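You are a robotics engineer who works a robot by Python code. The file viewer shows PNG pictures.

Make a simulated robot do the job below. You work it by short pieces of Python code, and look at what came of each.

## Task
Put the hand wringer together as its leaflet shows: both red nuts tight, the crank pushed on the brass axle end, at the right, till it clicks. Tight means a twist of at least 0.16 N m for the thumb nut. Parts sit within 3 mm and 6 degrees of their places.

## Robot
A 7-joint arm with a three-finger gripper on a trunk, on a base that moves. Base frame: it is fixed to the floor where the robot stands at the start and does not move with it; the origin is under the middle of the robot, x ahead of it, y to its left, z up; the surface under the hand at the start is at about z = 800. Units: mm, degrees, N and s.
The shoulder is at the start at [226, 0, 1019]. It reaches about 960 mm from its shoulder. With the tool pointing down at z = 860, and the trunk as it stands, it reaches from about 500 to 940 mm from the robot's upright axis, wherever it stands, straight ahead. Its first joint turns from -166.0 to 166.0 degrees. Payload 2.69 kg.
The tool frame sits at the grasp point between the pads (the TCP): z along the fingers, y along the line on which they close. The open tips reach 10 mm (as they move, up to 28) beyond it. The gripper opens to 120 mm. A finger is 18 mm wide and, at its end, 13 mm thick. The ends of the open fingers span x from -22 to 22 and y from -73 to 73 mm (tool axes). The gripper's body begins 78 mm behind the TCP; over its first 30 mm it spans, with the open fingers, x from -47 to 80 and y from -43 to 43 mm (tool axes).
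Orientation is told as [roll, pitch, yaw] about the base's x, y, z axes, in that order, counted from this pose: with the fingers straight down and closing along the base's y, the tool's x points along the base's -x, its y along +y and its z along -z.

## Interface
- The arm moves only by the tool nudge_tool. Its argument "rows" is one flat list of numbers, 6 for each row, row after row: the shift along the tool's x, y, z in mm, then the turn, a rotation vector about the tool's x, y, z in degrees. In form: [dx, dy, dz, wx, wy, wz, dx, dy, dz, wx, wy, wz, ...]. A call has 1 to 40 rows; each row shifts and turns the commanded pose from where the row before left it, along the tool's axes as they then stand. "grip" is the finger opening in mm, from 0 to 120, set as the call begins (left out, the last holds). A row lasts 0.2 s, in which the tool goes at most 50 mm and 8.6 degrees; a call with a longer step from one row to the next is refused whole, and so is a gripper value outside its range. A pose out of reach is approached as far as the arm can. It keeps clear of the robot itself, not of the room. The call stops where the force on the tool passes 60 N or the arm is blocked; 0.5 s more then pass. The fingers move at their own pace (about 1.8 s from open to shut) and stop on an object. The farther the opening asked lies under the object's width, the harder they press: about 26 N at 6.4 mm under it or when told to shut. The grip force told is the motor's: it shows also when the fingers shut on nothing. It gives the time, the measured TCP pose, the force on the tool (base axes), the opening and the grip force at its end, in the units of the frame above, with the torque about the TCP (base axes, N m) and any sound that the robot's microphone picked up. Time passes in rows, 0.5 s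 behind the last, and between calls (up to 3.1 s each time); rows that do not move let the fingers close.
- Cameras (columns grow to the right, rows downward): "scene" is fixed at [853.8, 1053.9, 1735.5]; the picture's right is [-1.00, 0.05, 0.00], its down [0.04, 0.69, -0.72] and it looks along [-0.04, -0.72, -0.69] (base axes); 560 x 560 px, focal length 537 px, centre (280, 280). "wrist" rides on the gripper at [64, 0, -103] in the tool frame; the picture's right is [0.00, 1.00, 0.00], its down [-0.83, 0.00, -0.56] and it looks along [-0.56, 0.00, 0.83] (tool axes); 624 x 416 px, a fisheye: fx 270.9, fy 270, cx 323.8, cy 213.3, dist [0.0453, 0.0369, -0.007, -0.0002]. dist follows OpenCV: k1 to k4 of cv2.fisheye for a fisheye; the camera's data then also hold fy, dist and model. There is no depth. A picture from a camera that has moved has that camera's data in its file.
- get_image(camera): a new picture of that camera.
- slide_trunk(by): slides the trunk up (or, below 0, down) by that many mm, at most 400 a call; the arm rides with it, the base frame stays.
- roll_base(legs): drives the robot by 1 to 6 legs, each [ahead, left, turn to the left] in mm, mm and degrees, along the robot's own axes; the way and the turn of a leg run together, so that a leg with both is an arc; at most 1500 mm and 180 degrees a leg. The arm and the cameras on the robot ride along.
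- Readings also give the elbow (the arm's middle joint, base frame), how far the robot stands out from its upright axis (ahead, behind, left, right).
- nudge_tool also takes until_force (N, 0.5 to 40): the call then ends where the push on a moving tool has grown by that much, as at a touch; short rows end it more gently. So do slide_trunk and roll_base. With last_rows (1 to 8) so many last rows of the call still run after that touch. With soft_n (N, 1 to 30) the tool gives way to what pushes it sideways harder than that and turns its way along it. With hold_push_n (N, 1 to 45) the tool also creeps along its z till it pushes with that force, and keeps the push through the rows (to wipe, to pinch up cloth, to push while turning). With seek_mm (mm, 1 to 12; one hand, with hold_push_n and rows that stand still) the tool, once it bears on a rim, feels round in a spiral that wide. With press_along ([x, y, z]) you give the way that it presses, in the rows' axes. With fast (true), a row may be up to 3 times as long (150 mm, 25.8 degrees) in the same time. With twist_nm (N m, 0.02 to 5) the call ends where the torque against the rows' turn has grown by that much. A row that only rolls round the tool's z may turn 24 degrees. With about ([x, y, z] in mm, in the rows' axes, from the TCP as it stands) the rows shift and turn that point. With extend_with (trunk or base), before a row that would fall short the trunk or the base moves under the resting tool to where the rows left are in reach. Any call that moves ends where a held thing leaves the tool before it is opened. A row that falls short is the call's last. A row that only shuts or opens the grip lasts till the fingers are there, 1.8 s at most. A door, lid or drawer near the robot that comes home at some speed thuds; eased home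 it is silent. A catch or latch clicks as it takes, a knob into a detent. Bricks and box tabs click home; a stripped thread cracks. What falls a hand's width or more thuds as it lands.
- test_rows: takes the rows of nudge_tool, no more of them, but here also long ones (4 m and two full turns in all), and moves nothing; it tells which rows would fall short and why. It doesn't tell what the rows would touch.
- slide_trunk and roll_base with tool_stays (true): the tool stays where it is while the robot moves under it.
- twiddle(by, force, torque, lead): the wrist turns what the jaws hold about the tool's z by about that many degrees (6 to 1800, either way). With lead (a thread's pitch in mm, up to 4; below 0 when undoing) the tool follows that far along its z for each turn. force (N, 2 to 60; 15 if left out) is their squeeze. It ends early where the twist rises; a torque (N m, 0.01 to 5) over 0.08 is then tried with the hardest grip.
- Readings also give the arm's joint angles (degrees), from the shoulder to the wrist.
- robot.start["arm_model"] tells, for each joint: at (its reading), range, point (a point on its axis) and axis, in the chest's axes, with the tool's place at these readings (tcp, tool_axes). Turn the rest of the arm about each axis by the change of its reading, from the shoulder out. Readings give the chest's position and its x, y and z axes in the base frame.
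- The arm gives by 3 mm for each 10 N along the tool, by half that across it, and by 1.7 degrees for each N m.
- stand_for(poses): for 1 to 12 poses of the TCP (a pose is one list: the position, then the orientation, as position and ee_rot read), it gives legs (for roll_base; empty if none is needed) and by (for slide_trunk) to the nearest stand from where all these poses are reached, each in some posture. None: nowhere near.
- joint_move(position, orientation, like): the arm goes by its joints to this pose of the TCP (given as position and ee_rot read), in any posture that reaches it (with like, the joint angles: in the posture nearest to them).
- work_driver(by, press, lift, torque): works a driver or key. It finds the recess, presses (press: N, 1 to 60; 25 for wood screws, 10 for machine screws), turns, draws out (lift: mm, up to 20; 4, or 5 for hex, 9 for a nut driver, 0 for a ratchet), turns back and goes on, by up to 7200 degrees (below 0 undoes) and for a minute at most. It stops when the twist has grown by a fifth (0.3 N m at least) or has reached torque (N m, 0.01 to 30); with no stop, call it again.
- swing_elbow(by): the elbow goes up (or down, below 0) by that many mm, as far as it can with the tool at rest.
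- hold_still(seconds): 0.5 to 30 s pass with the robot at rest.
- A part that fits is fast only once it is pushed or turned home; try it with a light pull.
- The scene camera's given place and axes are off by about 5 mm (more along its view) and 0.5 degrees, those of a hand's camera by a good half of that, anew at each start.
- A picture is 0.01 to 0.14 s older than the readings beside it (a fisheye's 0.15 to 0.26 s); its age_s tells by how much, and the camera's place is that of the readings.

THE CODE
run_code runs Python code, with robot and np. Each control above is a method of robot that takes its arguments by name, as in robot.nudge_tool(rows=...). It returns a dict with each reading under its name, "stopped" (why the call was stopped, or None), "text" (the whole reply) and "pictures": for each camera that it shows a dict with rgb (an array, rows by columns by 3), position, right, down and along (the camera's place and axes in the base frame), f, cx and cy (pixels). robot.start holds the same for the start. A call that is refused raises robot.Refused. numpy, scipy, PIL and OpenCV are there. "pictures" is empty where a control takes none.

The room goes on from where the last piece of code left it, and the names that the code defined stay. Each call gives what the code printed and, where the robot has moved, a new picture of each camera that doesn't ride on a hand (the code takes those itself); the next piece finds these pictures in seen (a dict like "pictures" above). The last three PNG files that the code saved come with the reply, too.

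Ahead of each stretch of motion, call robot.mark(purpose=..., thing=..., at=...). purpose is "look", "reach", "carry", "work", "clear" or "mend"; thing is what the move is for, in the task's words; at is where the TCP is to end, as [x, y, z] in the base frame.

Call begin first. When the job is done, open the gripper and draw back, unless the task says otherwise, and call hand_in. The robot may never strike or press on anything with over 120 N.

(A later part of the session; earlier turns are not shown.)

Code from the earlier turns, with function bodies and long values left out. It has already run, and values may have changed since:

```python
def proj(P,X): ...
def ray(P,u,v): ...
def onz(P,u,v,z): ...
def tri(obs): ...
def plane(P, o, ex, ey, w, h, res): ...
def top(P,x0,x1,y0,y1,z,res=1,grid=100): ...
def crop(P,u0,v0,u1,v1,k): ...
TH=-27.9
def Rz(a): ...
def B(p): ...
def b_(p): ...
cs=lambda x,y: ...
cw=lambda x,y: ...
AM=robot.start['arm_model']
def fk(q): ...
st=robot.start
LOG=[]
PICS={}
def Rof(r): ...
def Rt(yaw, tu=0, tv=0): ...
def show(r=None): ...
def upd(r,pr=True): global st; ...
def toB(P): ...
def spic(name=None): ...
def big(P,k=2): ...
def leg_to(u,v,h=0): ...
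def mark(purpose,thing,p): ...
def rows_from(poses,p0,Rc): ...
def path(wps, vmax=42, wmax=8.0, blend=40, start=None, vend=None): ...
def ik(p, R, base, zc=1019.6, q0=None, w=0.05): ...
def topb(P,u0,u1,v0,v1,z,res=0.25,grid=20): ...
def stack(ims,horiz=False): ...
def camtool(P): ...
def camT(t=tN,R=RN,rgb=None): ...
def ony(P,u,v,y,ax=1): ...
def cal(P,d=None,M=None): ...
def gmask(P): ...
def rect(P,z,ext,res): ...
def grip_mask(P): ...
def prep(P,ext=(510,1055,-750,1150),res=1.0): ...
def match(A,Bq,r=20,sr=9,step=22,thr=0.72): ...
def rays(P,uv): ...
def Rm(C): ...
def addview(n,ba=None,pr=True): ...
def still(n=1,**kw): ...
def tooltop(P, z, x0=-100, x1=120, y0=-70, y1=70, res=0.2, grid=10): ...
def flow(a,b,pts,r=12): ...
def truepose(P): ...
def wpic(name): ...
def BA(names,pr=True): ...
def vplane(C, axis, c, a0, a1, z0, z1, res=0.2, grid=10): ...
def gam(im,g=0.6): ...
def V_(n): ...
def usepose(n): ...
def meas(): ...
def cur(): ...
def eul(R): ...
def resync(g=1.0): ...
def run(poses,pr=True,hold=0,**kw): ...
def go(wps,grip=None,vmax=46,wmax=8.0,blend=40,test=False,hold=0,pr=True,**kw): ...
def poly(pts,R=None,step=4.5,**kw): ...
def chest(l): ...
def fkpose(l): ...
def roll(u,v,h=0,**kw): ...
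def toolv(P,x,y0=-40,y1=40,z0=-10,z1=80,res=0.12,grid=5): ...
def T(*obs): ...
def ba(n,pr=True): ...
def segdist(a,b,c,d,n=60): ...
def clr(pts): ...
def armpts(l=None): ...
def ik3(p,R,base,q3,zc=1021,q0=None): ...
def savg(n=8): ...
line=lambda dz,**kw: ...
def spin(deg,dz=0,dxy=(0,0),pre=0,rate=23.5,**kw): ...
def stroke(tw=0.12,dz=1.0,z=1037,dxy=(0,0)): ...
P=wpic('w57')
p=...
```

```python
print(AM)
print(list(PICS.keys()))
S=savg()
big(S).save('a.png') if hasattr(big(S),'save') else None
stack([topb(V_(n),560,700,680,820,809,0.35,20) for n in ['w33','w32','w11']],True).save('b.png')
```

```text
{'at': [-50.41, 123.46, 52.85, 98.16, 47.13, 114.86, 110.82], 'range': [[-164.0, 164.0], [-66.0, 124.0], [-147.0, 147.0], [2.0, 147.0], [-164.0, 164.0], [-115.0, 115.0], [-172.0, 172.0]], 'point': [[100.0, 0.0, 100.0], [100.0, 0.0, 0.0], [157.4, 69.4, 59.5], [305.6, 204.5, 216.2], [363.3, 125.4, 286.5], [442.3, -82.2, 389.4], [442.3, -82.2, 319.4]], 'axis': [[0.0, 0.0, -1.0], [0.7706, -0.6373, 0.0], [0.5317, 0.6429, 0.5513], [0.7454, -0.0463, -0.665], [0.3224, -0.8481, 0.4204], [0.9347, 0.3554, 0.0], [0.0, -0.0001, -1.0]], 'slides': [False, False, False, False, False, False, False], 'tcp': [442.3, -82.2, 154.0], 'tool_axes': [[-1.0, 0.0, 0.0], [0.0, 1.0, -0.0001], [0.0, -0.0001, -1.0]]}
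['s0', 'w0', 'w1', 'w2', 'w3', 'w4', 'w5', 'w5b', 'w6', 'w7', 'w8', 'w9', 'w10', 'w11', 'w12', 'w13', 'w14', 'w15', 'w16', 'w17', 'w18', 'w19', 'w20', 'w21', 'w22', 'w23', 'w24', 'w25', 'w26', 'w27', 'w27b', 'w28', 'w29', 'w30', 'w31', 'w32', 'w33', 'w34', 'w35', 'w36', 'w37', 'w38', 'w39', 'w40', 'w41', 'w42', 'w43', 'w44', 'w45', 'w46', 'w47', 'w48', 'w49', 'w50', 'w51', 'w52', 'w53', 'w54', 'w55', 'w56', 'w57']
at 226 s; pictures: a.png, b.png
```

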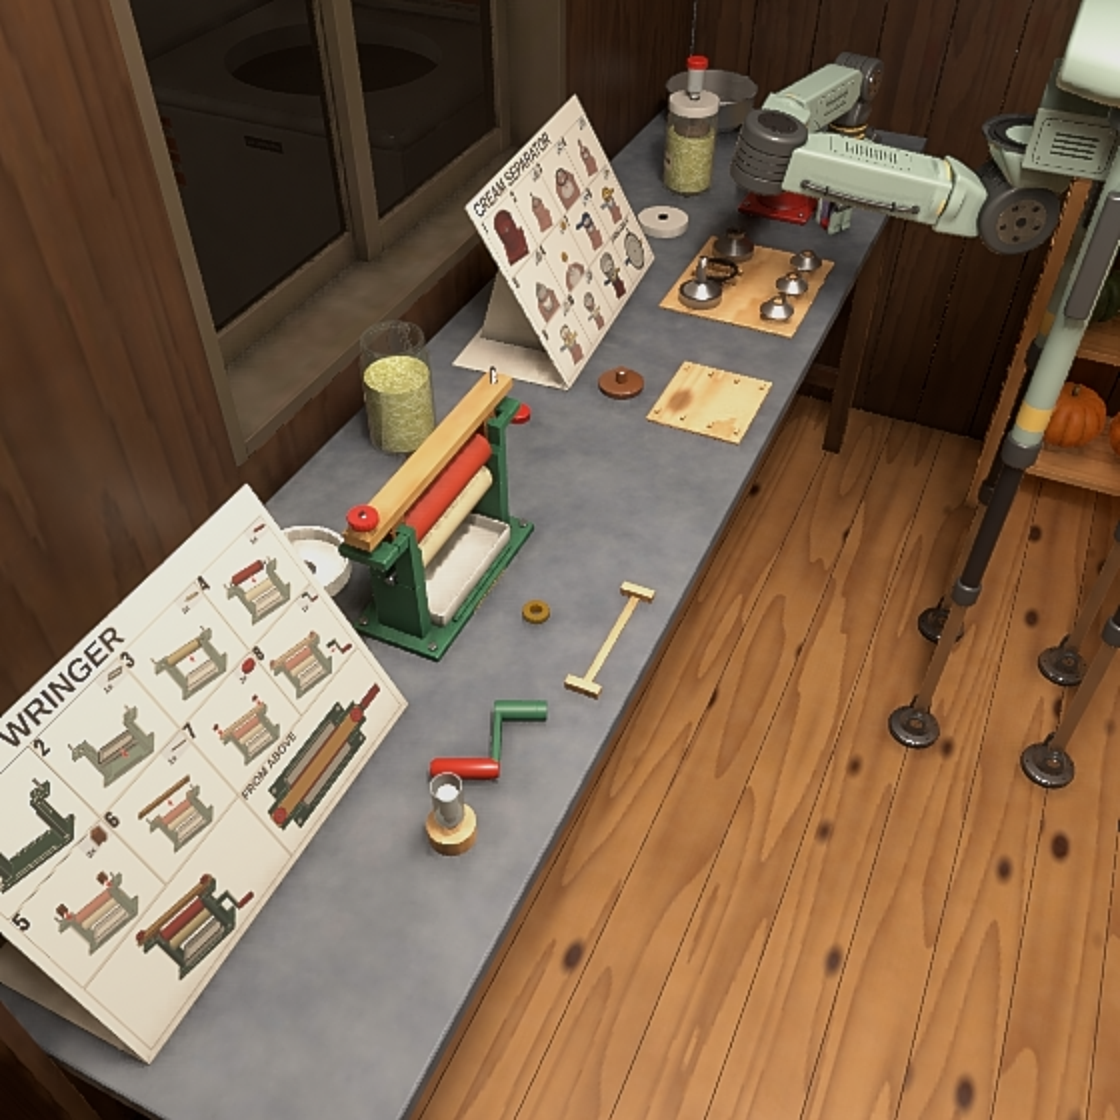

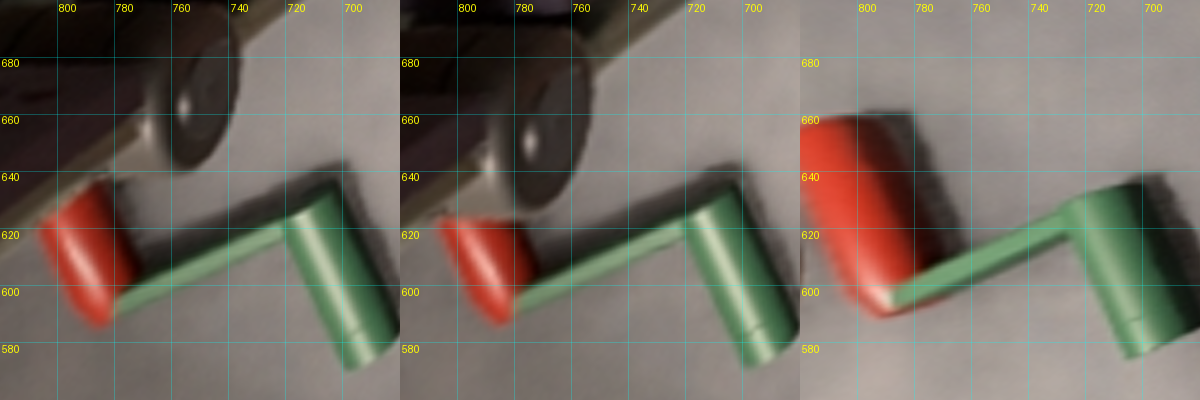

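```python
pm=np.array([782.3-20*np.sin(np.radians(70)),404,898+20*np.cos(np.radians(70))]); Rm_=Rt(90,0,-70)
lo,hi=np.array(AM['range']).T
def marg(q): return np.min(np.minimum(q-lo,hi-q))
for zc in [1015,940]:
  for bu in [-100,0,100]:
    for bv in [450,550,650,750]:
        out=[]
        for q3 in [65,85,105]:
            q,e,pts=ik3(pm,Rm_,(bu,bv,0),q3,zc,q0=[-20,100,q3,110,130,60,0])
            out.append('%s e%.0f m%.0f el%s'%(np.round(q).astype(int).tolist(),e,marg(q),np.round(pts[3]).astype(int).tolist()))
        print(zc,bu,bv,' | '.join(out))
topb(S,-600,600,-300,1200,0,2.0,100).save('a.png')
```

```text
1015 -100 450 [-54, 74, 85, 120, 164, 71, 21] e3 m0 el[360, 710, 922] | [-54, 80, 89, 120, 164, 70, 15] e1 m0 el[363, 716, 951] | [-51, 107, 105, 120, 160, 61, -14] e0 m4 el[372, 698, 1111]
1015 -100 550 [-39, 84, 90, 116, 164, 79, 7] e2 m0 el[428, 747, 976] | [-39, 86, 92, 116, 164, 78, 5] e1 m0 el[429, 747, 986] | [-36, 106, 105, 116, 157, 71, -15] e0 m7 el[430, 727, 1104]
1015 -100 650 [-23, 85, 91, 107, 164, 85, 3] e2 m0 el[471, 758, 985] | [-23, 86, 91, 107, 164, 84, 2] e0 m0 el[471, 759, 989] | [-21, 104, 105, 107, 153, 78, -15] e0 m11 el[468, 742, 1092]
1015 -100 750 [-7, 86, 90, 94, 164, 87, 2] e1 m0 el[487, 761, 987] | [-7, 86, 90, 94, 164, 87, 1] e0 m0 el[487, 762, 989] | [-5, 101, 105, 94, 151, 81, -13] e0 m13 el[483, 749, 1075]
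1015 0 450 [-61, 82, 92, 138, 164, 79, 9] e3 m0 el[428, 746, 966] | [-61, 89, 95, 139, 164, 78, 2] e1 m0 el[432, 748, 1003] | [-57, 112, 105, 139, 162, 71, -22] e0 m2 el[440, 714, 1141]
1015 0 550 [-42, 87, 93, 133, 164, 91, -1] e2 m0 el[517, 765, 993] | [-42, 88, 94, 133, 164, 91, -3] e1 m0 el[518, 765, 1002] | [-38, 110, 105, 134, 156, 83, -24] e0 m8 el[516, 734, 1132]
1015 0 650 [-24, 86, 92, 124, 164, 99, -3] e1 m0 el[569, 765, 988] | [-24, 87, 93, 124, 164, 99, -4] e0 m0 el[569, 765, 992] | [-21, 108, 105, 124, 151, 91, -24] e0 m13 el[562, 741, 1116]
1015 0 750 [-8, 85, 91, 110, 164, 102, -4] e1 m0 el[587, 763, 985] | [-8, 86, 91, 110, 164, 102, -4] e0 m0 el[587, 763, 987] | [-5, 104, 105, 110, 148, 94, -22] e0 m16 el[579, 746, 1096]
1015 100 450 [-56, 69, 84, 147, 164, 104, 19] e43 m0 el[546, 708, 886] | [-56, 71, 86, 147, 164, 103, 17] e43 m0 el[548, 712, 899] | [-51, 124, 104, 147, 146, 79, -31] e43 m0 el[543, 665, 1209]
1015 100 550 [-39, 86, 94, 147, 164, 109, -6] e8 m0 el[629, 747, 987] | [-39, 87, 95, 147, 164, 109, -7] e8 m0 el[630, 746, 993] | [-33, 115, 105, 147, 149, 98, -34] e8 m0 el[621, 704, 1158]
1015 100 650 [-21, 86, 94, 137, 163, 115, -9] e2 m0 el[675, 743, 985] | [-20, 87, 94, 137, 162, 115, -11] e1 m0 el[676, 741, 995] | [-16, 112, 105, 137, 145, 104, -34] e0 m10 el[662, 709, 1138]
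1015 100 750 [-3, 91, 95, 123, 157, 115, -16] e2 m0 el[688, 736, 1018] | [-3, 92, 96, 122, 156, 115, -17] e1 m0 el[688, 734, 1023] | [0, 107, 105, 122, 142, 107, -31] e0 m8 el[673, 716, 1114]
940 -100 450 [-46, 64, 65, 120, 162, 81, 40] e0 m2 el[379, 664, 794] | [-54, 94, 85, 120, 152, 69, 11] e0 m12 el[367, 720, 966] | [-52, 124, 104, 120, 149, 53, -19] e0 m0 el[342, 666, 1134]
940 -100 550 [-35, 74, 72, 116, 164, 86, 26] e0 m0 el[433, 721, 850] | [-39, 93, 85, 116, 154, 79, 7] e0 m10 el[429, 747, 962] | [-36, 123, 105, 116, 144, 64, -19] e0 m1 el[396, 703, 1126]
940 -100 650 [-21, 81, 76, 107, 164, 90, 17] e1 m0 el[472, 746, 891] | [-23, 92, 85, 107, 156, 86, 6] e0 m8 el[472, 758, 957] | [-21, 118, 105, 107, 141, 72, -16] e0 m6 el[441, 732, 1100]
940 -100 750 [-6, 85, 78, 94, 164, 91, 12] e1 m0 el[488, 754, 915] | [-7, 92, 85, 94, 158, 89, 6] e0 m6 el[488, 760, 953] | [-5, 112, 105, 94, 140, 78, -12] e0 m12 el[465, 748, 1068]
940 0 450 [-51, 57, 65, 138, 164, 94, 41] e0 m0 el[449, 670, 758] | [-62, 100, 85, 138, 150, 76, 1] e0 m9 el[425, 746, 1004] | [-62, 124, 94, 138, 149, 64, -21] e0 m0 el[399, 698, 1139]
940 0 550 [-38, 73, 74, 133, 164, 100, 21] e1 m0 el[522, 736, 844] | [-42, 97, 85, 133, 151, 91, -2] e0 m13 el[514, 765, 988] | [-42, 124, 97, 133, 142, 76, -24] e0 m0 el[474, 725, 1138]
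940 0 650 [-22, 80, 77, 124, 164, 105, 12] e1 m0 el[570, 751, 887] | [-24, 94, 85, 124, 154, 100, -2] e0 m10 el[569, 765, 970] | [-22, 124, 102, 124, 137, 83, -26] e0 m0 el[520, 732, 1135]
940 0 750 [-6, 84, 79, 110, 164, 106, 7] e1 m0 el[587, 755, 910] | [-7, 92, 85, 110, 156, 103, -1] e0 m8 el[588, 762, 959] | [-5, 119, 105, 110, 135, 88, -23] e0 m5 el[547, 744, 1109]
940 100 450 [-51, 71, 65, 147, 147, 110, 25] e35 m0 el[570, 698, 840] | [-67, 124, 80, 147, 129, 72, -15] e35 m0 el[473, 708, 1146] | [-67, 124, 80, 147, 129, 72, -16] e35 m0 el[474, 708, 1146]
940 100 550 [-36, 80, 76, 147, 157, 115, 9] e6 m0 el[634, 734, 888] | [-41, 111, 85, 147, 140, 99, -19] e6 m0 el[601, 746, 1072] | [-42, 124, 89, 147, 135, 90, -29] e6 m0 el[571, 724, 1142]
940 100 650 [-20, 96, 84, 137, 149, 115, -10] e1 m0 el[674, 742, 980] | [-21, 99, 85, 137, 147, 114, -13] e0 m1 el[672, 742, 999] | [-20, 124, 95, 137, 132, 97, -33] e0 m0 el[620, 722, 1139]
940 100 750 [-4, 99, 88, 122, 147, 115, -14] e1 m0 el[683, 738, 1001] | [-4, 100, 88, 122, 146, 115, -14] e0 m0 el[683, 737, 1003] | [-1, 124, 103, 122, 127, 98, -33] e0 m0 el[630, 721, 1135]
at 226 s; pictures: a.png
```

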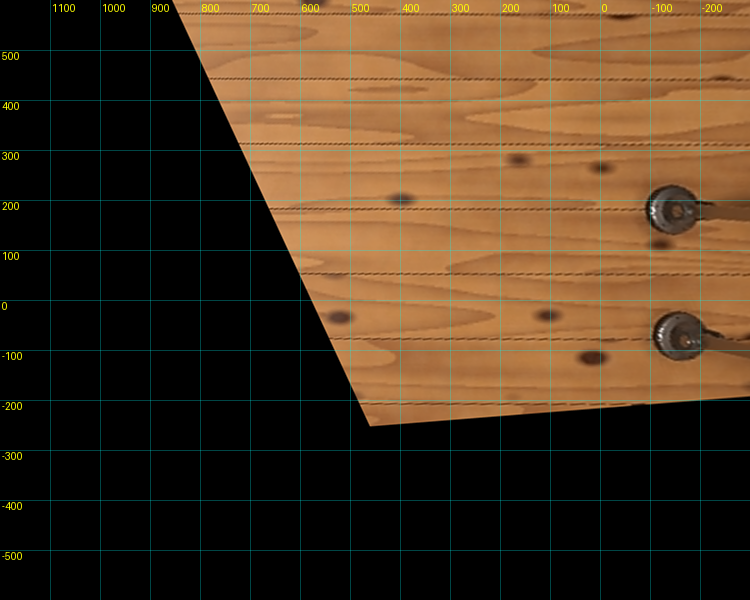

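```python
seenb=[]
for l in LOG:
    x,y,h=l['robot x, y, heading']; p=np.round(b_([x,y,0])[:2]/20)*20; k=(int(p[0]),int(p[1]),int(round((h-TH)/3)*3))
    if not seenb or seenb[-1]!=k: seenb.append(k)
print(seenb)
for base in [(30,560,0),(30,600,0),(50,620,0)]:
    print(base)
    for nm,p,R,q0 in [('hover',[782,408,1088],Rt(180),[-20,120,50,80,50,90,-90]),('screw',[782,408,1036],Rt(180),[-20,120,50,80,50,90,-90]),('pick',[600,700,829],Rt(208),[-60,100,85,120,80,88,-100]),('mount',[762.7,404,902],Rt(90,0,-78),[-30,100,100,130,150,90,-10])]:
        for q3 in ([45,65] if nm in('hover','screw') else [85,100,110]):
            q,e,pts=ik3(np.array(p,float),R,base,q3,1015,q0=q0); print('  ',nm,np.round(q).astype(int).tolist(),'e%.1f'%e,'m%.0f'%marg(q),np.round(pts[3]).astype(int).tolist())
go([([589.7,-530.2,960],None),([610,-490,1090],Rt(120))],test=True)
```

```text
[(60, 240, 0), (60, -300, 0), (100, 580, 0), (200, 800, 0), (100, 480, 0), (60, -280, 0)]
(30, 560, 0)
   hover [-23, 112, 69, 71, 74, 115, -56] e1.2 m0 [574, 657, 1160]
   hover [-23, 112, 70, 71, 74, 115, -56] e0.2 m0 [573, 656, 1162]
   screw [-24, 103, 66, 78, 81, 115, -60] e0.8 m0 [587, 670, 1112]
   screw [-24, 104, 67, 78, 80, 115, -59] e0.1 m0 [587, 669, 1114]
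   pick [-87, 97, 85, 129, 81, 89, -70] e0.0 m18 [309, 915, 1063]
   pick [-86, 124, 98, 129, 66, 64, -62] e0.0 m0 [310, 859, 1212]
   pick [-86, 124, 98, 129, 66, 64, -62] e0.3 m0 [311, 859, 1212]
   mount [-33, 111, 111, 138, 164, 94, -31] e2.2 m0 [561, 716, 1132]
   mount [-32, 112, 112, 138, 164, 94, -33] e1.0 m0 [561, 712, 1138]
   mount [-32, 113, 113, 138, 164, 93, -34] e0.3 m0 [560, 709, 1143]
(30, 600, 0)
   hover [-17, 112, 70, 68, 75, 115, -58] e1.3 m0 [582, 664, 1160]
   hover [-17, 112, 71, 67, 75, 115, -58] e0.3 m0 [581, 663, 1162]
   screw [-18, 104, 67, 75, 82, 115, -62] e0.9 m0 [596, 677, 1113]
   screw [-18, 104, 67, 75, 82, 115, -61] e0.1 m0 [596, 676, 1114]
   pick [-83, 98, 85, 131, 81, 88, -77] e0.0 m16 [337, 949, 1069]
   pick [-82, 124, 97, 131, 67, 63, -69] e0.1 m0 [333, 893, 1213]
   pick [-82, 124, 97, 131, 67, 63, -69] e0.3 m0 [333, 893, 1213]
   mount [-27, 105, 108, 134, 164, 98, -27] e1.5 m0 [584, 731, 1098]
   mount [-27, 106, 109, 134, 164, 98, -27] e0.6 m0 [583, 729, 1102]
   mount [-26, 107, 110, 134, 164, 98, -29] e0.0 m0 [583, 725, 1110]
(50, 620, 0)
   hover [-16, 112, 69, 71, 74, 115, -63] e1.2 m0 [603, 679, 1160]
   hover [-16, 112, 70, 71, 74, 115, -62] e0.3 m0 [602, 678, 1162]
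   screw [-17, 103, 67, 78, 81, 115, -66] e0.8 m0 [618, 690, 1112]
   screw [-17, 104, 67, 78, 80, 115, -66] e0.1 m0 [618, 689, 1114]
   pick [-83, 100, 85, 136, 79, 86, -81] e0.0 m11 [356, 966, 1082]
   pick [-83, 124, 95, 136, 68, 63, -74] e0.1 m0 [349, 913, 1214]
   pick [-83, 124, 95, 136, 68, 63, -74] e0.4 m0 [349, 913, 1214]
   mount [-24, 102, 107, 135, 164, 104, -25] e1.3 m0 [614, 732, 1081]
   mount [-24, 103, 108, 135, 164, 104, -26] e0.4 m0 [614, 730, 1085]
   mount [-22, 107, 110, 135, 161, 102, -30] e0.0 m3 [611, 719, 1110]
12 every row is in reach
at 226 s; pictures: scene
```

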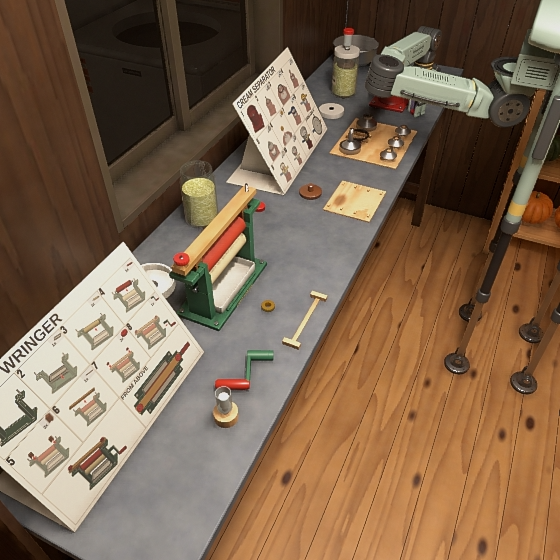

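```python
mark('carry','second red nut to the right stud',[782,408,1040])
r=go([([589.7,-530.2,925],None),([625,-480,1092],Rt(150))],blend=50)
r=roll(40,600,0)
go([([781.8,408.3,1092],Rt(265))],test=True)
```

```text
t 229.6 tcp [ 627.5 -479.3 1092.2] yaw,tu,tv [150.2  -0.2   0.1] F [-0.  -0.8  0.6] T [-0.04, 0.03, -0.02] gap 30.5 25.0 stop None
   q [-32.8, 119.6, 61.5, 104.5, 52.5, 105.9, -54.6] elbow [ 564.5 -142.7 1207.6] base [  67.3 -285. ] 0.6 trunk [-592.0, 22.0]
    ["joints allow a turn about the tool's z of: [230.0, -120.0]"]
    off cmd [2.1 0.4 0.3] [-0.22, 0.14, 0.21]
t 236.8 tcp [ 595.9  417.5 1091.5] yaw,tu,tv [149.9  -0.2   0.1] F [-0.6 -0.2 -1.2] T [0.02, -0.07, -0.01] gap 30.5 24.7 stop None
   q [-32.8, 119.7, 61.5, 104.6, 52.5, 105.9, -54.5] elbow [ 536.9  755.4 1209.5] base [ 36.6 611.3] 0.5 trunk [-591.0, 22.0]
    off cmd [ 0.5 -0.4  0. ]
16 every row is in reach
at 237 s; pictures: scene
```

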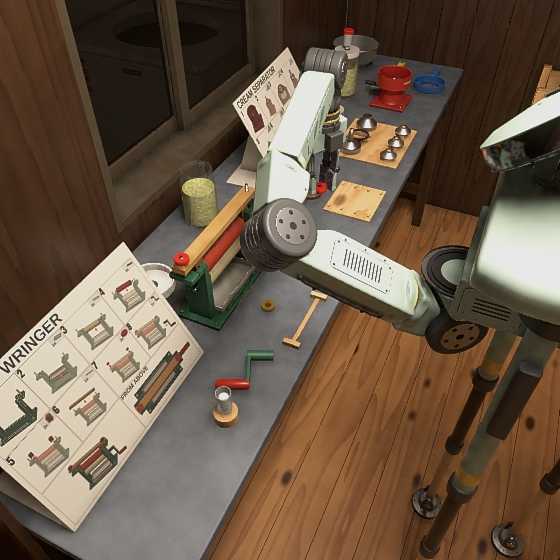

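```python
P=wpic('w58')
r=go([([781.8,408.3,1092],Rt(265))],hold=2)
P=wpic('w59')
big(P).save('a.png')
stack([topb(V_('w59'),752,812,378,438,1019.5,0.1,10),tooltop(P,20.5,-30,30,-30,30,0.1,10)],True).save('b.png')
print(meas()[0])
```

```text
t 240.5 tcp [ 781.1  408.6 1091.5] yaw,tu,tv [-95.    0.1  -0.1] F [0.3 0.4 0. ] T [0.02, -0.04, -0.04] gap 30.5 25.1 stop None
   q [-17.2, 121.8, 83.5, 67.3, 62.1, 107.0, -140.8] elbow [ 564.5  673.6 1208.8] base [ 36.6 611.3] 0.5 trunk [-591.0, 22.0]
    ['mean force: [0.19, -0.19, -0.43]', "joints allow a turn about the tool's z of: [310.0, -30.0]"]
    off cmd [-0.3  0.8  0.1] [0.08, -0.09, 0.03]
[ 782.   408.9 1092.4]
at 241 s; pictures: scene, a.png, b.png
```

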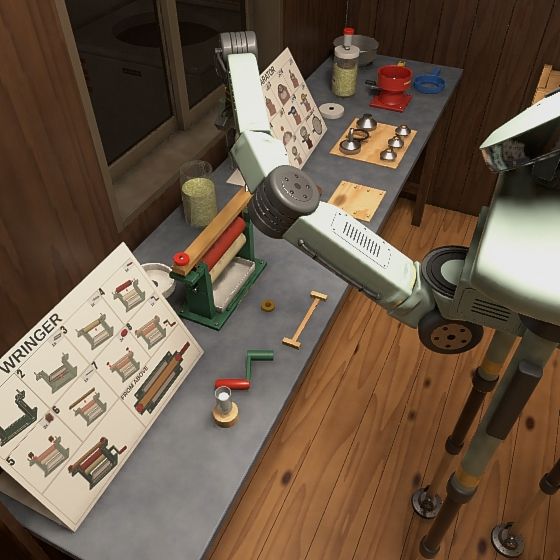

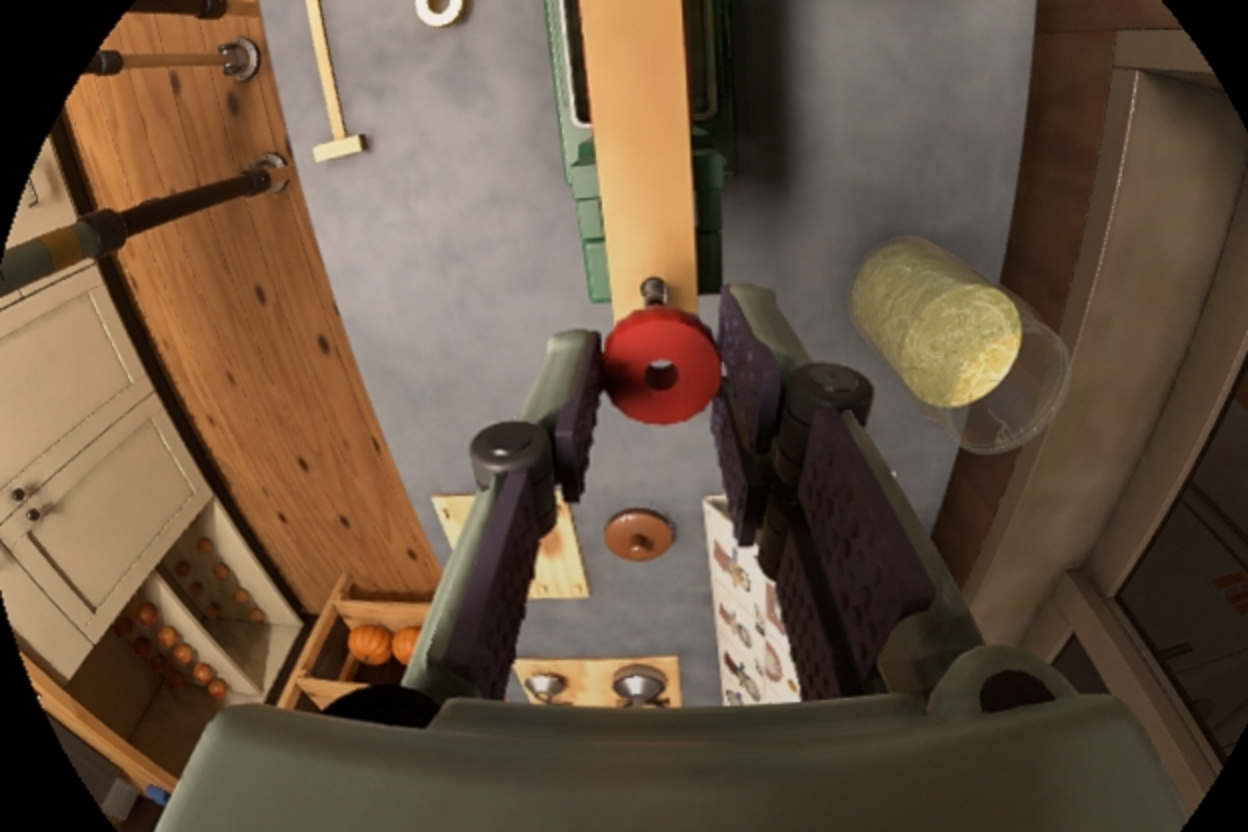

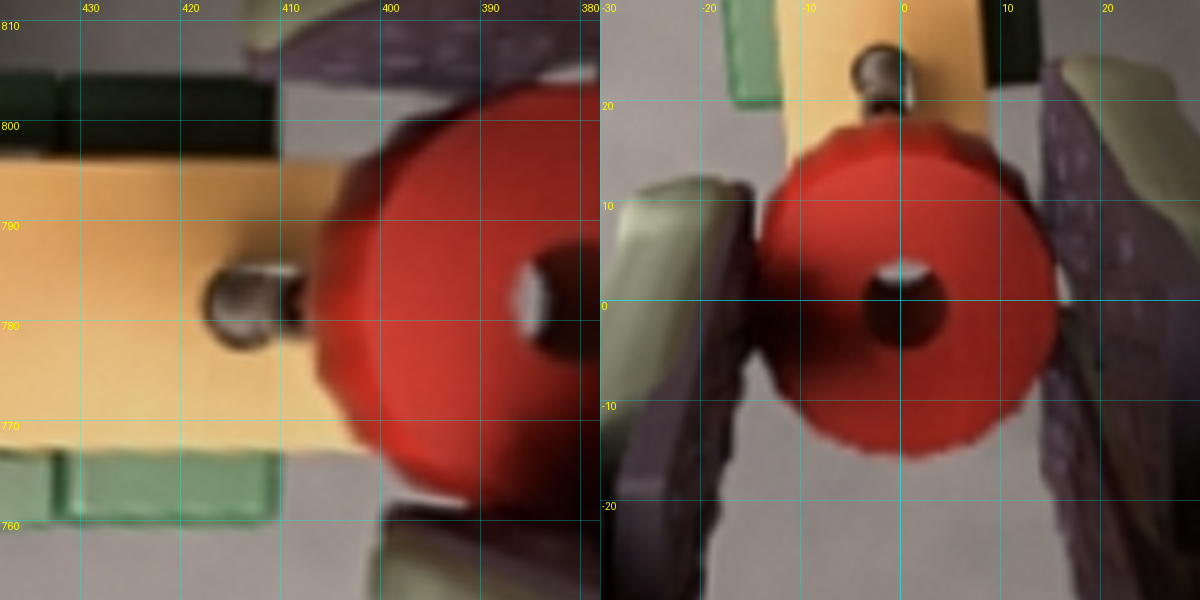

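```python
C=V_('w59'); print(C['position'])
stack([gam(topb(C,762,802,388,428,1001.7,0.07,5),0.8),gam(topb(C,762,802,388,428,1019.5,0.07,5),0.8)],True).save('b.png')
p,R=meas(); print(p+R@[-0.3,0.4,35])
for n in ['w50','w51','w52','w53']: print(n,PICS[n]['tcp'],eul(PICS[n]['R']))
```

```text
[ 783.9  473.6 1193.7]
[ 782.4  408.6 1057.4]
w50 [ 783.3  687.8 1036.6] [-44.3, 0.0, 0.0]
w51 [ 782.5  688.  1037.1] [3.2, -0.07, -0.5]
w52 [ 781.5  688.1 1034.6] [0.2, -0.1, -0.3]
w53 [ 782.2  689.  1035. ] [68.2, -0.07, -0.19]
at 241 s; pictures: b.png
```

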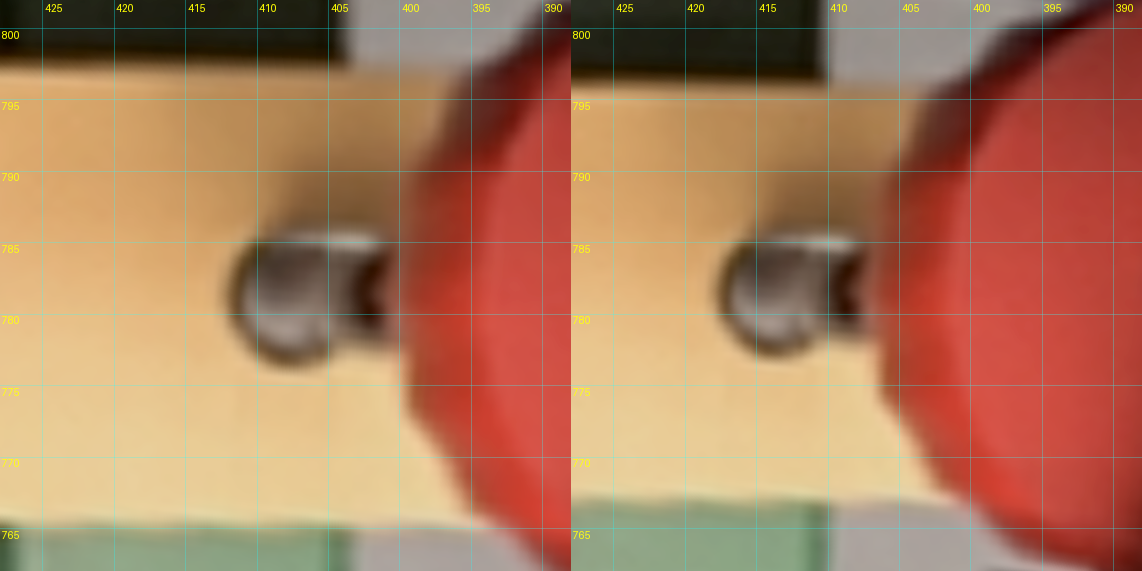

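```python
p,_=cur(); x,y=p[0]-0.8,p[1]-1.0
poses=[(np.array([p[0]+(x-p[0])*f,p[1]+(y-p[1])*f,z]),cur()[1]) for f,z in [(0.3,1087),(0.7,1082),(1,1077),(1,1072),(1,1067),(1,1062),(1,1058.5)]]
poses+=[(np.array([x,y,z]),cur()[1]) for z in np.arange(1056,1036,-2.0)]
r=run(poses,until_force=4,soft_n=2)
P=wpic('w60'); crop(P,220,110,440,300,4).save('a.png')
```

```text
t 244.5 tcp [ 781.2  407.2 1042. ] yaw,tu,tv [-95.1   0.1  -0.1] F [ 0.4  0.1 -0.5] T [0.0, 0.0, -0.02] gap 30.5 24.9 stop stopped in row 17: the force on the tool changed by as much as was asked; the commanded pose now lies on the row's line, as far along as the tool got
   q [-19.8, 118.6, 84.9, 74.8, 63.3, 101.6, -143.5] elbow [ 571.4  688.7 1190.7] base [ 36.6 611.3] 0.5 trunk [-591.0, 22.0]
    ["joints allow a turn about the tool's z of: [320.0, -30.0]", "stopped in row 17: the force on the tool changed by as much as was asked; the commanded pose now lies on the row's line, as far along as the tool got"]
at 244 s; pictures: scene, a.png
```

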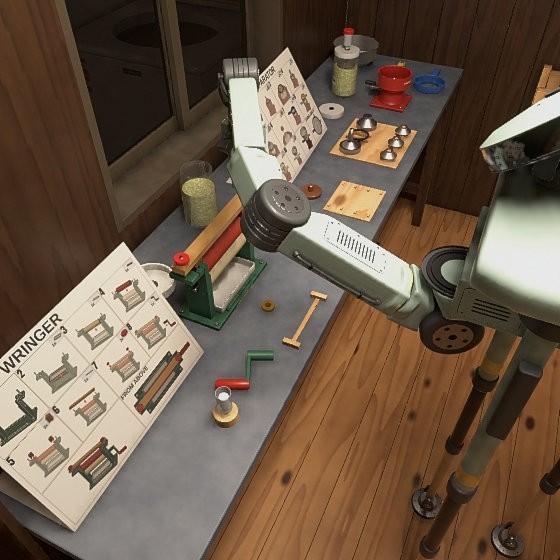

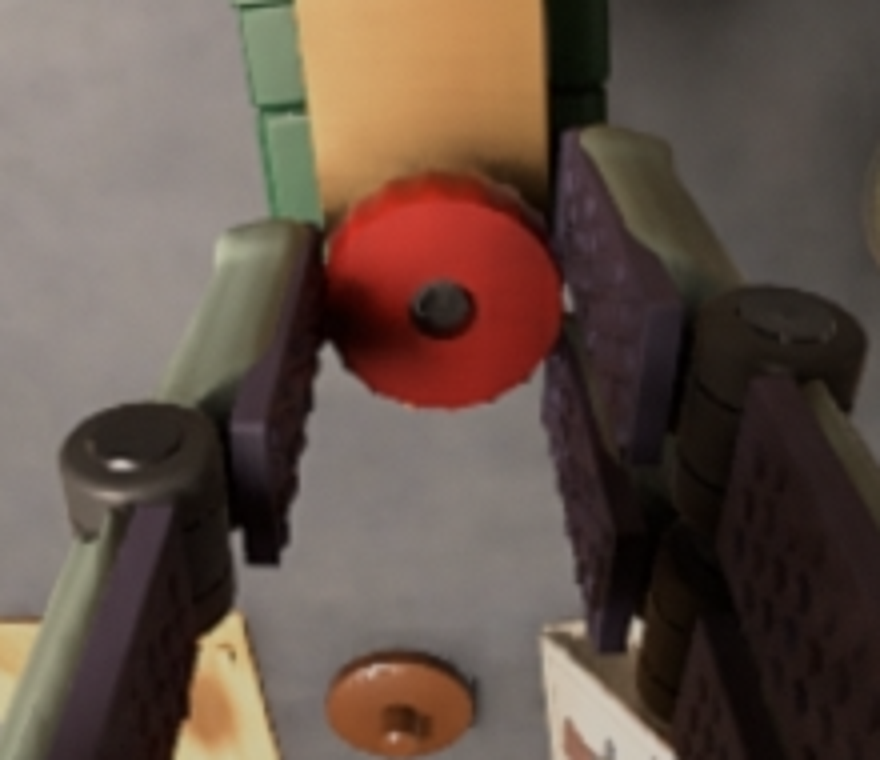

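```python
mark('work','screw the second red nut tight',[781.3,407.3,1036])
print(cur()[0])
r=spin(302,dz=1.8,twist_nm=0.12,hold=2)
P=wpic('w61'); crop(P,220,110,440,300,4).save('a.png')
```

```text
[ 781.1  407.5 1041.8]
t 247.5 tcp [ 781.1  408.7 1040.6] yaw,tu,tv [-37.2   0.   -0.1] F [2.8 0.5 0. ] T [0.0, 0.0, 0.06] gap 30.5 25.2 stop None
   q [-17.7, 109.0, 72.9, 74.8, 75.2, 110.7, 154.9] elbow [ 595.8  686.9 1136.5] base [ 36.6 611.3] 0.5 trunk [-591.0, 22.0]
    ['mean force: [2.82, -0.75, 0.27]', "joints allow a turn about the tool's z of: [10.0, -330.0]"]
    off cmd [-0.5  0.3  0.5] [-0.04, -0.04, -0.06]
at 248 s; pictures: scene, a.png
```

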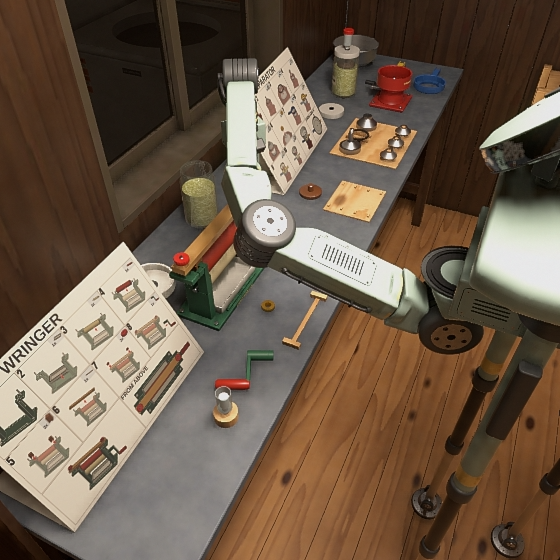

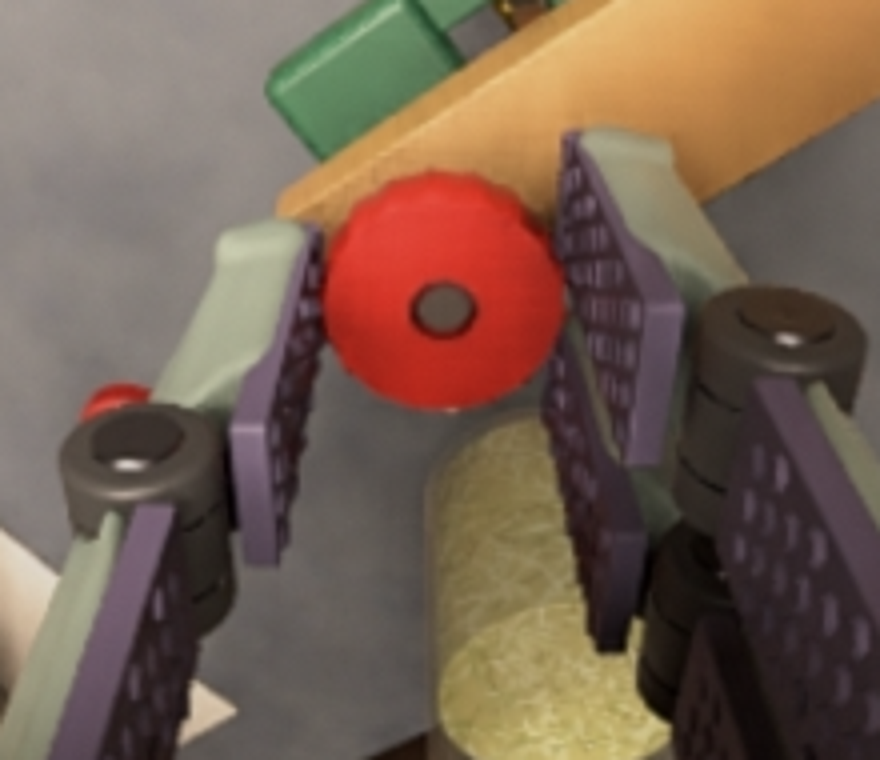

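```python
for i,z in enumerate([1038,1037,1036.5]):
    r=stroke(z=z,dxy=(0.3,0) if i==0 else (0,0))
    if r['stopped']: break
P=wpic('w62'); crop(P,220,110,440,300,4).save('a.png')
```

```text
t 252.2 tcp [ 781.7  407.7 1037.8] yaw,tu,tv [-86.1   0.2  -0.2] F [ 1.4  0.6 -0.1] T [0.01, -0.05, -0.01] gap 31.1 20.9 stop None
   q [-19.8, 118.9, 85.8, 75.2, 62.9, 100.8, -152.4] elbow [ 573.   689.  1187.6] base [ 36.6 611.3] 0.5 trunk [-591.0, 22.0]
    ['mean force: [0.99, -0.43, 0.21]', "joints allow a turn about the tool's z of: [330.0, -20.0]"]
t 255.5 tcp [ 782.7  407.2 1034.8] yaw,tu,tv [-38.4  -0.   -0.4] F [2.2 0.1 0.5] T [-0.01, 0.03, 0.04] gap 31.1 20.9 stop None
   q [-17.8, 108.2, 72.5, 75.4, 76.0, 110.6, 155.8] elbow [ 597.3  689.5 1134.7] base [ 36.6 611.3] 0.5 trunk [-591.0, 22.0]
    ["joints allow a turn about the tool's z of: [10.0, -330.0]"]
    off cmd [ 1.3 -0.7 -1.7] [-0.15, -0.22, -0.17]
t 260.3 tcp [ 781.   408.  1036.6] yaw,tu,tv [-86.6   0.3  -0.1] F [-0.1 -1.1  0. ] T [0.05, -0.02, -0.03] gap 31.1 25.3 stop None
   q [-19.8, 118.2, 85.2, 75.3, 63.6, 101.2, -152.2] elbow [ 574.1  687.7 1185.5] base [ 36.6 611.3] 0.5 trunk [-591.0, 22.0]
    ['mean force: [-0.3, -0.04, 0.16]', "joints allow a turn about the tool's z of: [330.0, -20.0]"]
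t 264.1 tcp [ 781.   407.5 1034.9] yaw,tu,tv [-38.2   0.    0. ] F [-0.5  0.2  0.2] T [0.05, 0.03, -0.01] gap 31.1 24.5 stop None
   q [-17.8, 108.0, 72.5, 75.3, 75.9, 110.8, 155.8] elbow [ 597.8  687.3 1135.2] base [ 36.6 611.3] 0.5 trunk [-591.0, 22.0]
    ["joints allow a turn about the tool's z of: [10.0, -330.0]"]
    off cmd [ 0.2  0.7 -1.1] [-0.11, 0.2, 0.11]
t 269.2 tcp [ 780.   408.  1036.5] yaw,tu,tv [-86.8   0.1   0.1] F [-1.1 -0.2  0.1] T [-0.04, 0.07, 0.03] gap 30.5 21.3 stop None
   q [-20.0, 120.0, 87.4, 75.2, 61.2, 99.7, -151.1] elbow [ 567.7  689.2 1194.5] base [ 36.6 611.3] 0.5 trunk [-591.0, 22.0]
    ['mean force: [-0.37, 0.81, -0.07]', "joints allow a turn about the tool's z of: [320.0, -20.0]"]
t 272.4 tcp [ 781.   407.2 1036.1] yaw,tu,tv [-38.9   0.    0. ] F [-0.2 -0.   0. ] T [0.06, -0.01, 0.0] gap 30.5 21.1 stop None
   q [-18.2, 109.4, 74.0, 75.2, 74.2, 109.6, 156.8] elbow [ 594.2  687.1 1142.7] base [ 36.6 611.3] 0.5 trunk [-591.0, 22.0]
    ["joints allow a turn about the tool's z of: [10.0, -330.0]"]
    off cmd [-0.7  0.   0.4] [-0.14, 0.11, -0.32]
at 272 s; pictures: scene, a.png
```

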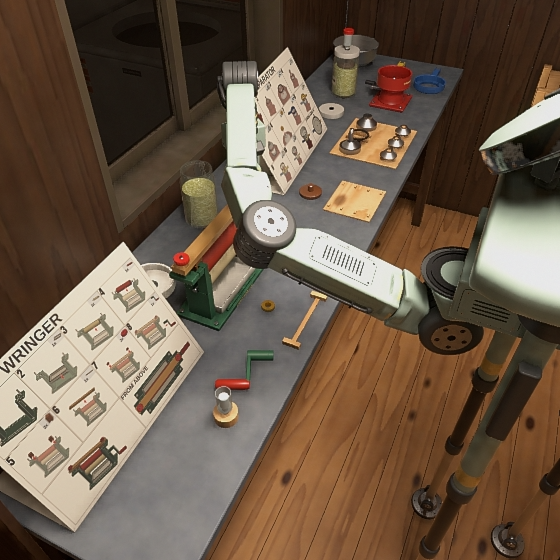

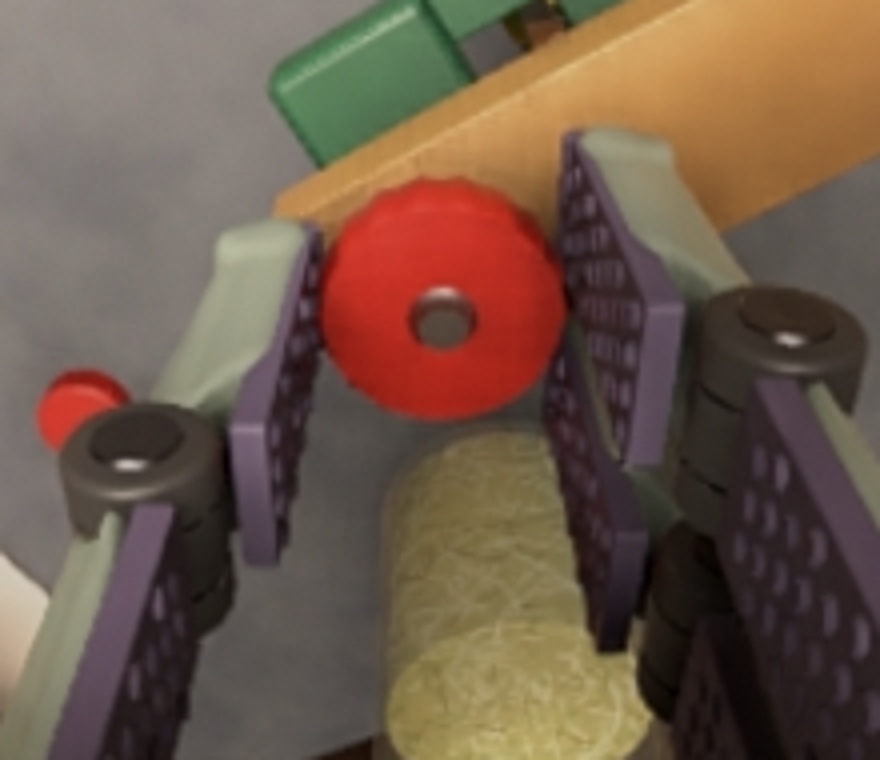

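```python
spin(-150-st['joint angles'][6],dz=cur()[0][2]-1036.2,pre=1,grip=42,pr=False)
still(1,grip=22)
p,Rc=cur(); angs=np.cumsum([23.5]*5+[16,12]+[8]*18); print(angs[-1])
r=run([(p+Rc[:,2]*0.7*min(a/200,1),Rc@Rz(a)) for a in angs],twist_nm=0.14,hold=1)
P=wpic('w63'); crop(P,220,110,440,300,4).save('a.png'); print(r['text'])
```

```text
t 277.3 tcp [ 781.3  407.2 1034.2] yaw,tu,tv [-92.2   0.2  -0. ] F [ 0.8  0.8 -0.7] T [0.04, 0.01, 0.01] gap 30.8 21.2 stop None
   q [-19.9, 119.2, 86.7, 75.5, 62.2, 100.0, -146.2] elbow [ 568.9  691.1 1194. ] base [ 36.6 611.3] 0.5 trunk [-591.0, 22.0]
    ['mean force: [0.44, 0.17, 0.03]', "joints allow a turn about the tool's z of: [320.0, -20.0]"]
289.5
t 280.5 tcp [ 781.   408.9 1035.7] yaw,tu,tv [80.4  0.1 -0.1] F [ 0.4  1.  -0.4] T [0.04, -0.0, -0.2] gap 30.8 21.1 stop stopped in row 14: the torque grew by the amount asked; the commanded pose is now the measured one
   q [-18.2, 108.9, 73.6, 75.5, 75.0, 110.0, 37.3] elbow [ 593.4  690.1 1139.3] base [ 36.6 611.3] 0.4 trunk [-591.0, 22.0]
    ["joints allow a turn about the tool's z of: [130.0, -210.0]", 'stopped in row 14: the torque grew by the amount asked; the commanded pose is now the measured one']
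t: 280.5
position: [881.6, -4.1, 1035.7]
ee_rot: [-0.1, -0.1, 52.5]
force: [0.8, 0.7, -0.4]
wrist_torque: [0.03, -0.02, -0.2]
finger_gap: 30.8
finger_force: 21.1
joint angles: [-18.2, 108.9, 73.6, 75.5, 75.0, 110.0, 37.3]
elbow: [847.3, 332.2, 1139.3]
joints allow a turn about the tool's z of: [130.0, -210.0]
trunk travel left (down, up): [-591.0, 22.0]
robot x, y, heading: [318.4, 523.1, -27.5]
stands out: [790.0, 306.0, 306.0, 306.0]
chest position: [431.1, 464.7, 1013.1]
chest axes: [[0.8874, -0.461, 0.0001], [0.461, 0.8874, -0.0001], [0.0, 0.0001, 1.0]]
stopped in row 14: the torque grew by the amount asked; the commanded pose is now the measured one
at 280 s; pictures: scene, a.png
```

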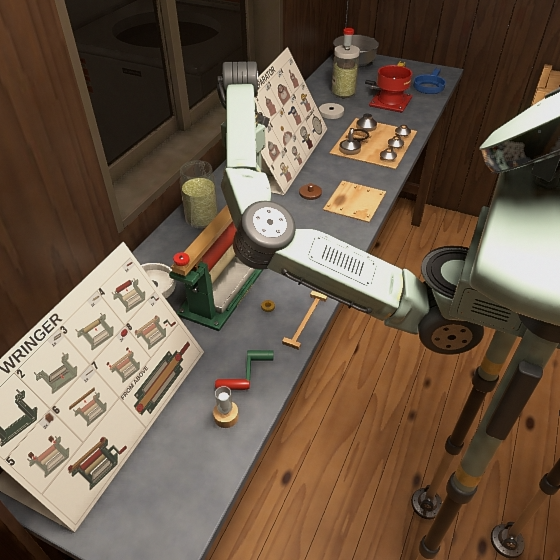

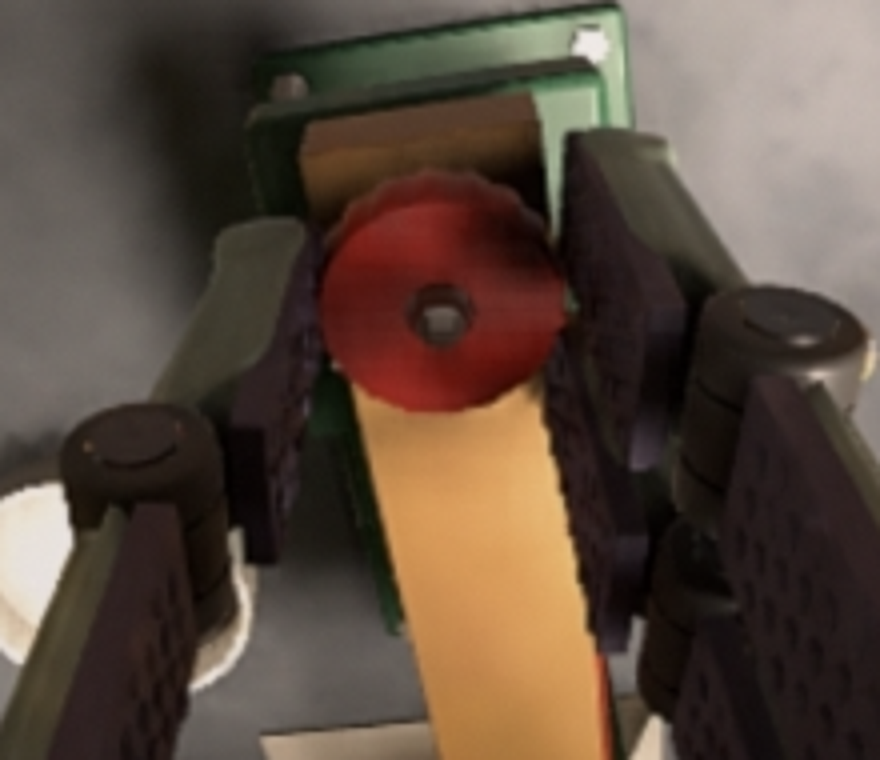

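```python
r=spin(14,rate=1.0,twist_nm=0.45,hold=2); print(r['text'])
```

```text
t 284.5 tcp [ 781.5  408.8 1035.6] yaw,tu,tv [67.2 -0.1 -0.1] F [2.9 0.4 0.8] T [-0.01, -0.11, 0.2] gap 31.1 20.4 stop None
   q [-18.7, 110.4, 75.5, 75.6, 73.0, 108.2, 51.1] elbow [ 590.7  689.2 1147.8] base [ 36.6 611.3] 0.5 trunk [-591.0, 22.0]
    ['mean force: [2.3, -1.56, 0.24]', "joints allow a turn about the tool's z of: [120.0, -230.0]"]
    off cmd [ 0.4 -0.5 -0.3] [-0.23, 0.02, 0.7]
t: 284.5
position: [882.0, -4.4, 1035.6]
ee_rot: [-0.1, 0.1, 39.3]
force: [2.7, -1.0, 0.8]
mean force: [2.3, -1.56, 0.24]
wrist_torque: [-0.06, -0.09, 0.2]
finger_gap: 31.1
finger_force: 20.4
joint angles: [-18.7, 110.4, 75.5, 75.6, 73.0, 108.2, 51.1]
elbow: [844.5, 332.7, 1147.8]
joints allow a turn about the tool's z of: [120.0, -230.0]
trunk travel left (down, up): [-591.0, 22.0]
robot x, y, heading: [318.4, 523.1, -27.4]
stands out: [791.0, 306.0, 306.0, 306.0]
chest position: [431.3, 464.6, 1013.1]
chest axes: [[0.8875, -0.4609, -0.0002], [0.4609, 0.8875, 0.0], [0.0002, -0.0001, 1.0]]
at 285 s; pictures: scene
```

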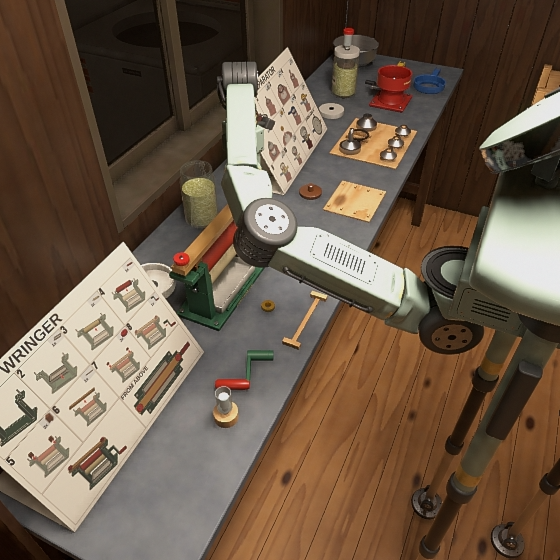

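```python
r=spin(5,rate=1.0,twist_nm=0.14,hold=2); print(r['text'])
```

```text
t 287.2 tcp [ 781.5  408.3 1035.1] yaw,tu,tv [62.6 -0.  -0.3] F [2.9 0.3 0.4] T [-0.0, -0.01, 0.26] gap 30.7 25.0 stop None
   q [-18.7, 110.2, 75.1, 75.7, 73.5, 108.4, 55.4] elbow [ 591.   690.  1144.5] base [ 36.6 611.3] 0.5 trunk [-591.0, 22.0]
    ['mean force: [2.82, -1.29, 0.16]', "joints allow a turn about the tool's z of: [110.0, -230.0]"]
    off cmd [ 0.4 -0.4 -0.1] [-0.13, -0.25, 1.04]
t: 287.2
position: [881.7, -4.8, 1035.1]
ee_rot: [-0.3, -0.1, 34.7]
force: [2.7, -1.1, 0.4]
mean force: [2.82, -1.29, 0.16]
wrist_torque: [-0.01, -0.01, 0.26]
finger_gap: 30.7
finger_force: 25.0
joint angles: [-18.7, 110.2, 75.1, 75.7, 73.5, 108.4, 55.4]
elbow: [845.2, 333.2, 1144.5]
joints allow a turn about the tool's z of: [110.0, -230.0]
trunk travel left (down, up): [-591.0, 22.0]
robot x, y, heading: [318.4, 523.1, -27.4]
stands out: [790.0, 306.0, 306.0, 306.0]
chest position: [431.3, 464.6, 1013.1]
chest axes: [[0.8875, -0.4609, -0.0002], [0.4609, 0.8875, 0.0], [0.0002, -0.0001, 1.0]]
at 287 s; pictures: scene
```

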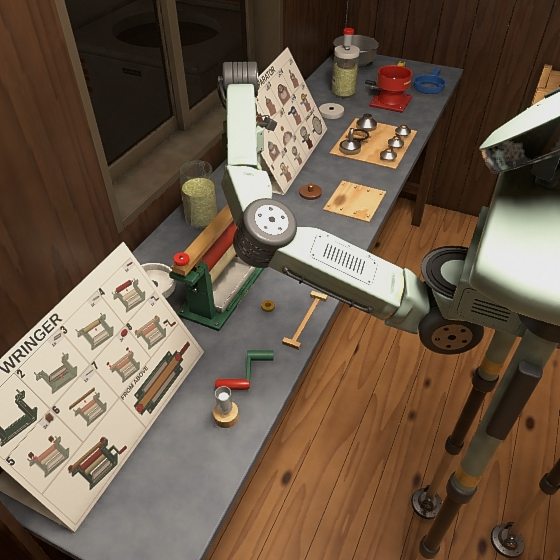

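```python
S=savg()
ims=[topb(V_(n),550,690,660,840,808.5,0.3,20) for n in ['w33','w11']]+[topb(S,550,690,660,840,808.5,0.3,20)]
stack(ims,True).save('a.png')
for n in ['w33','w32','w11','w58']: print(n,V_(n)['position'])
crop(S,205,335,290,405,10).save('b.png')
```

```text
w33 [ 785.9  586.6 1105.9]
w32 [ 786.2  587.5 1136.4]
w11 [ 665.5  490.1 1015.1]
w58 [ 654.1  388.7 1193.4]
at 287 s; pictures: a.png, b.png
```

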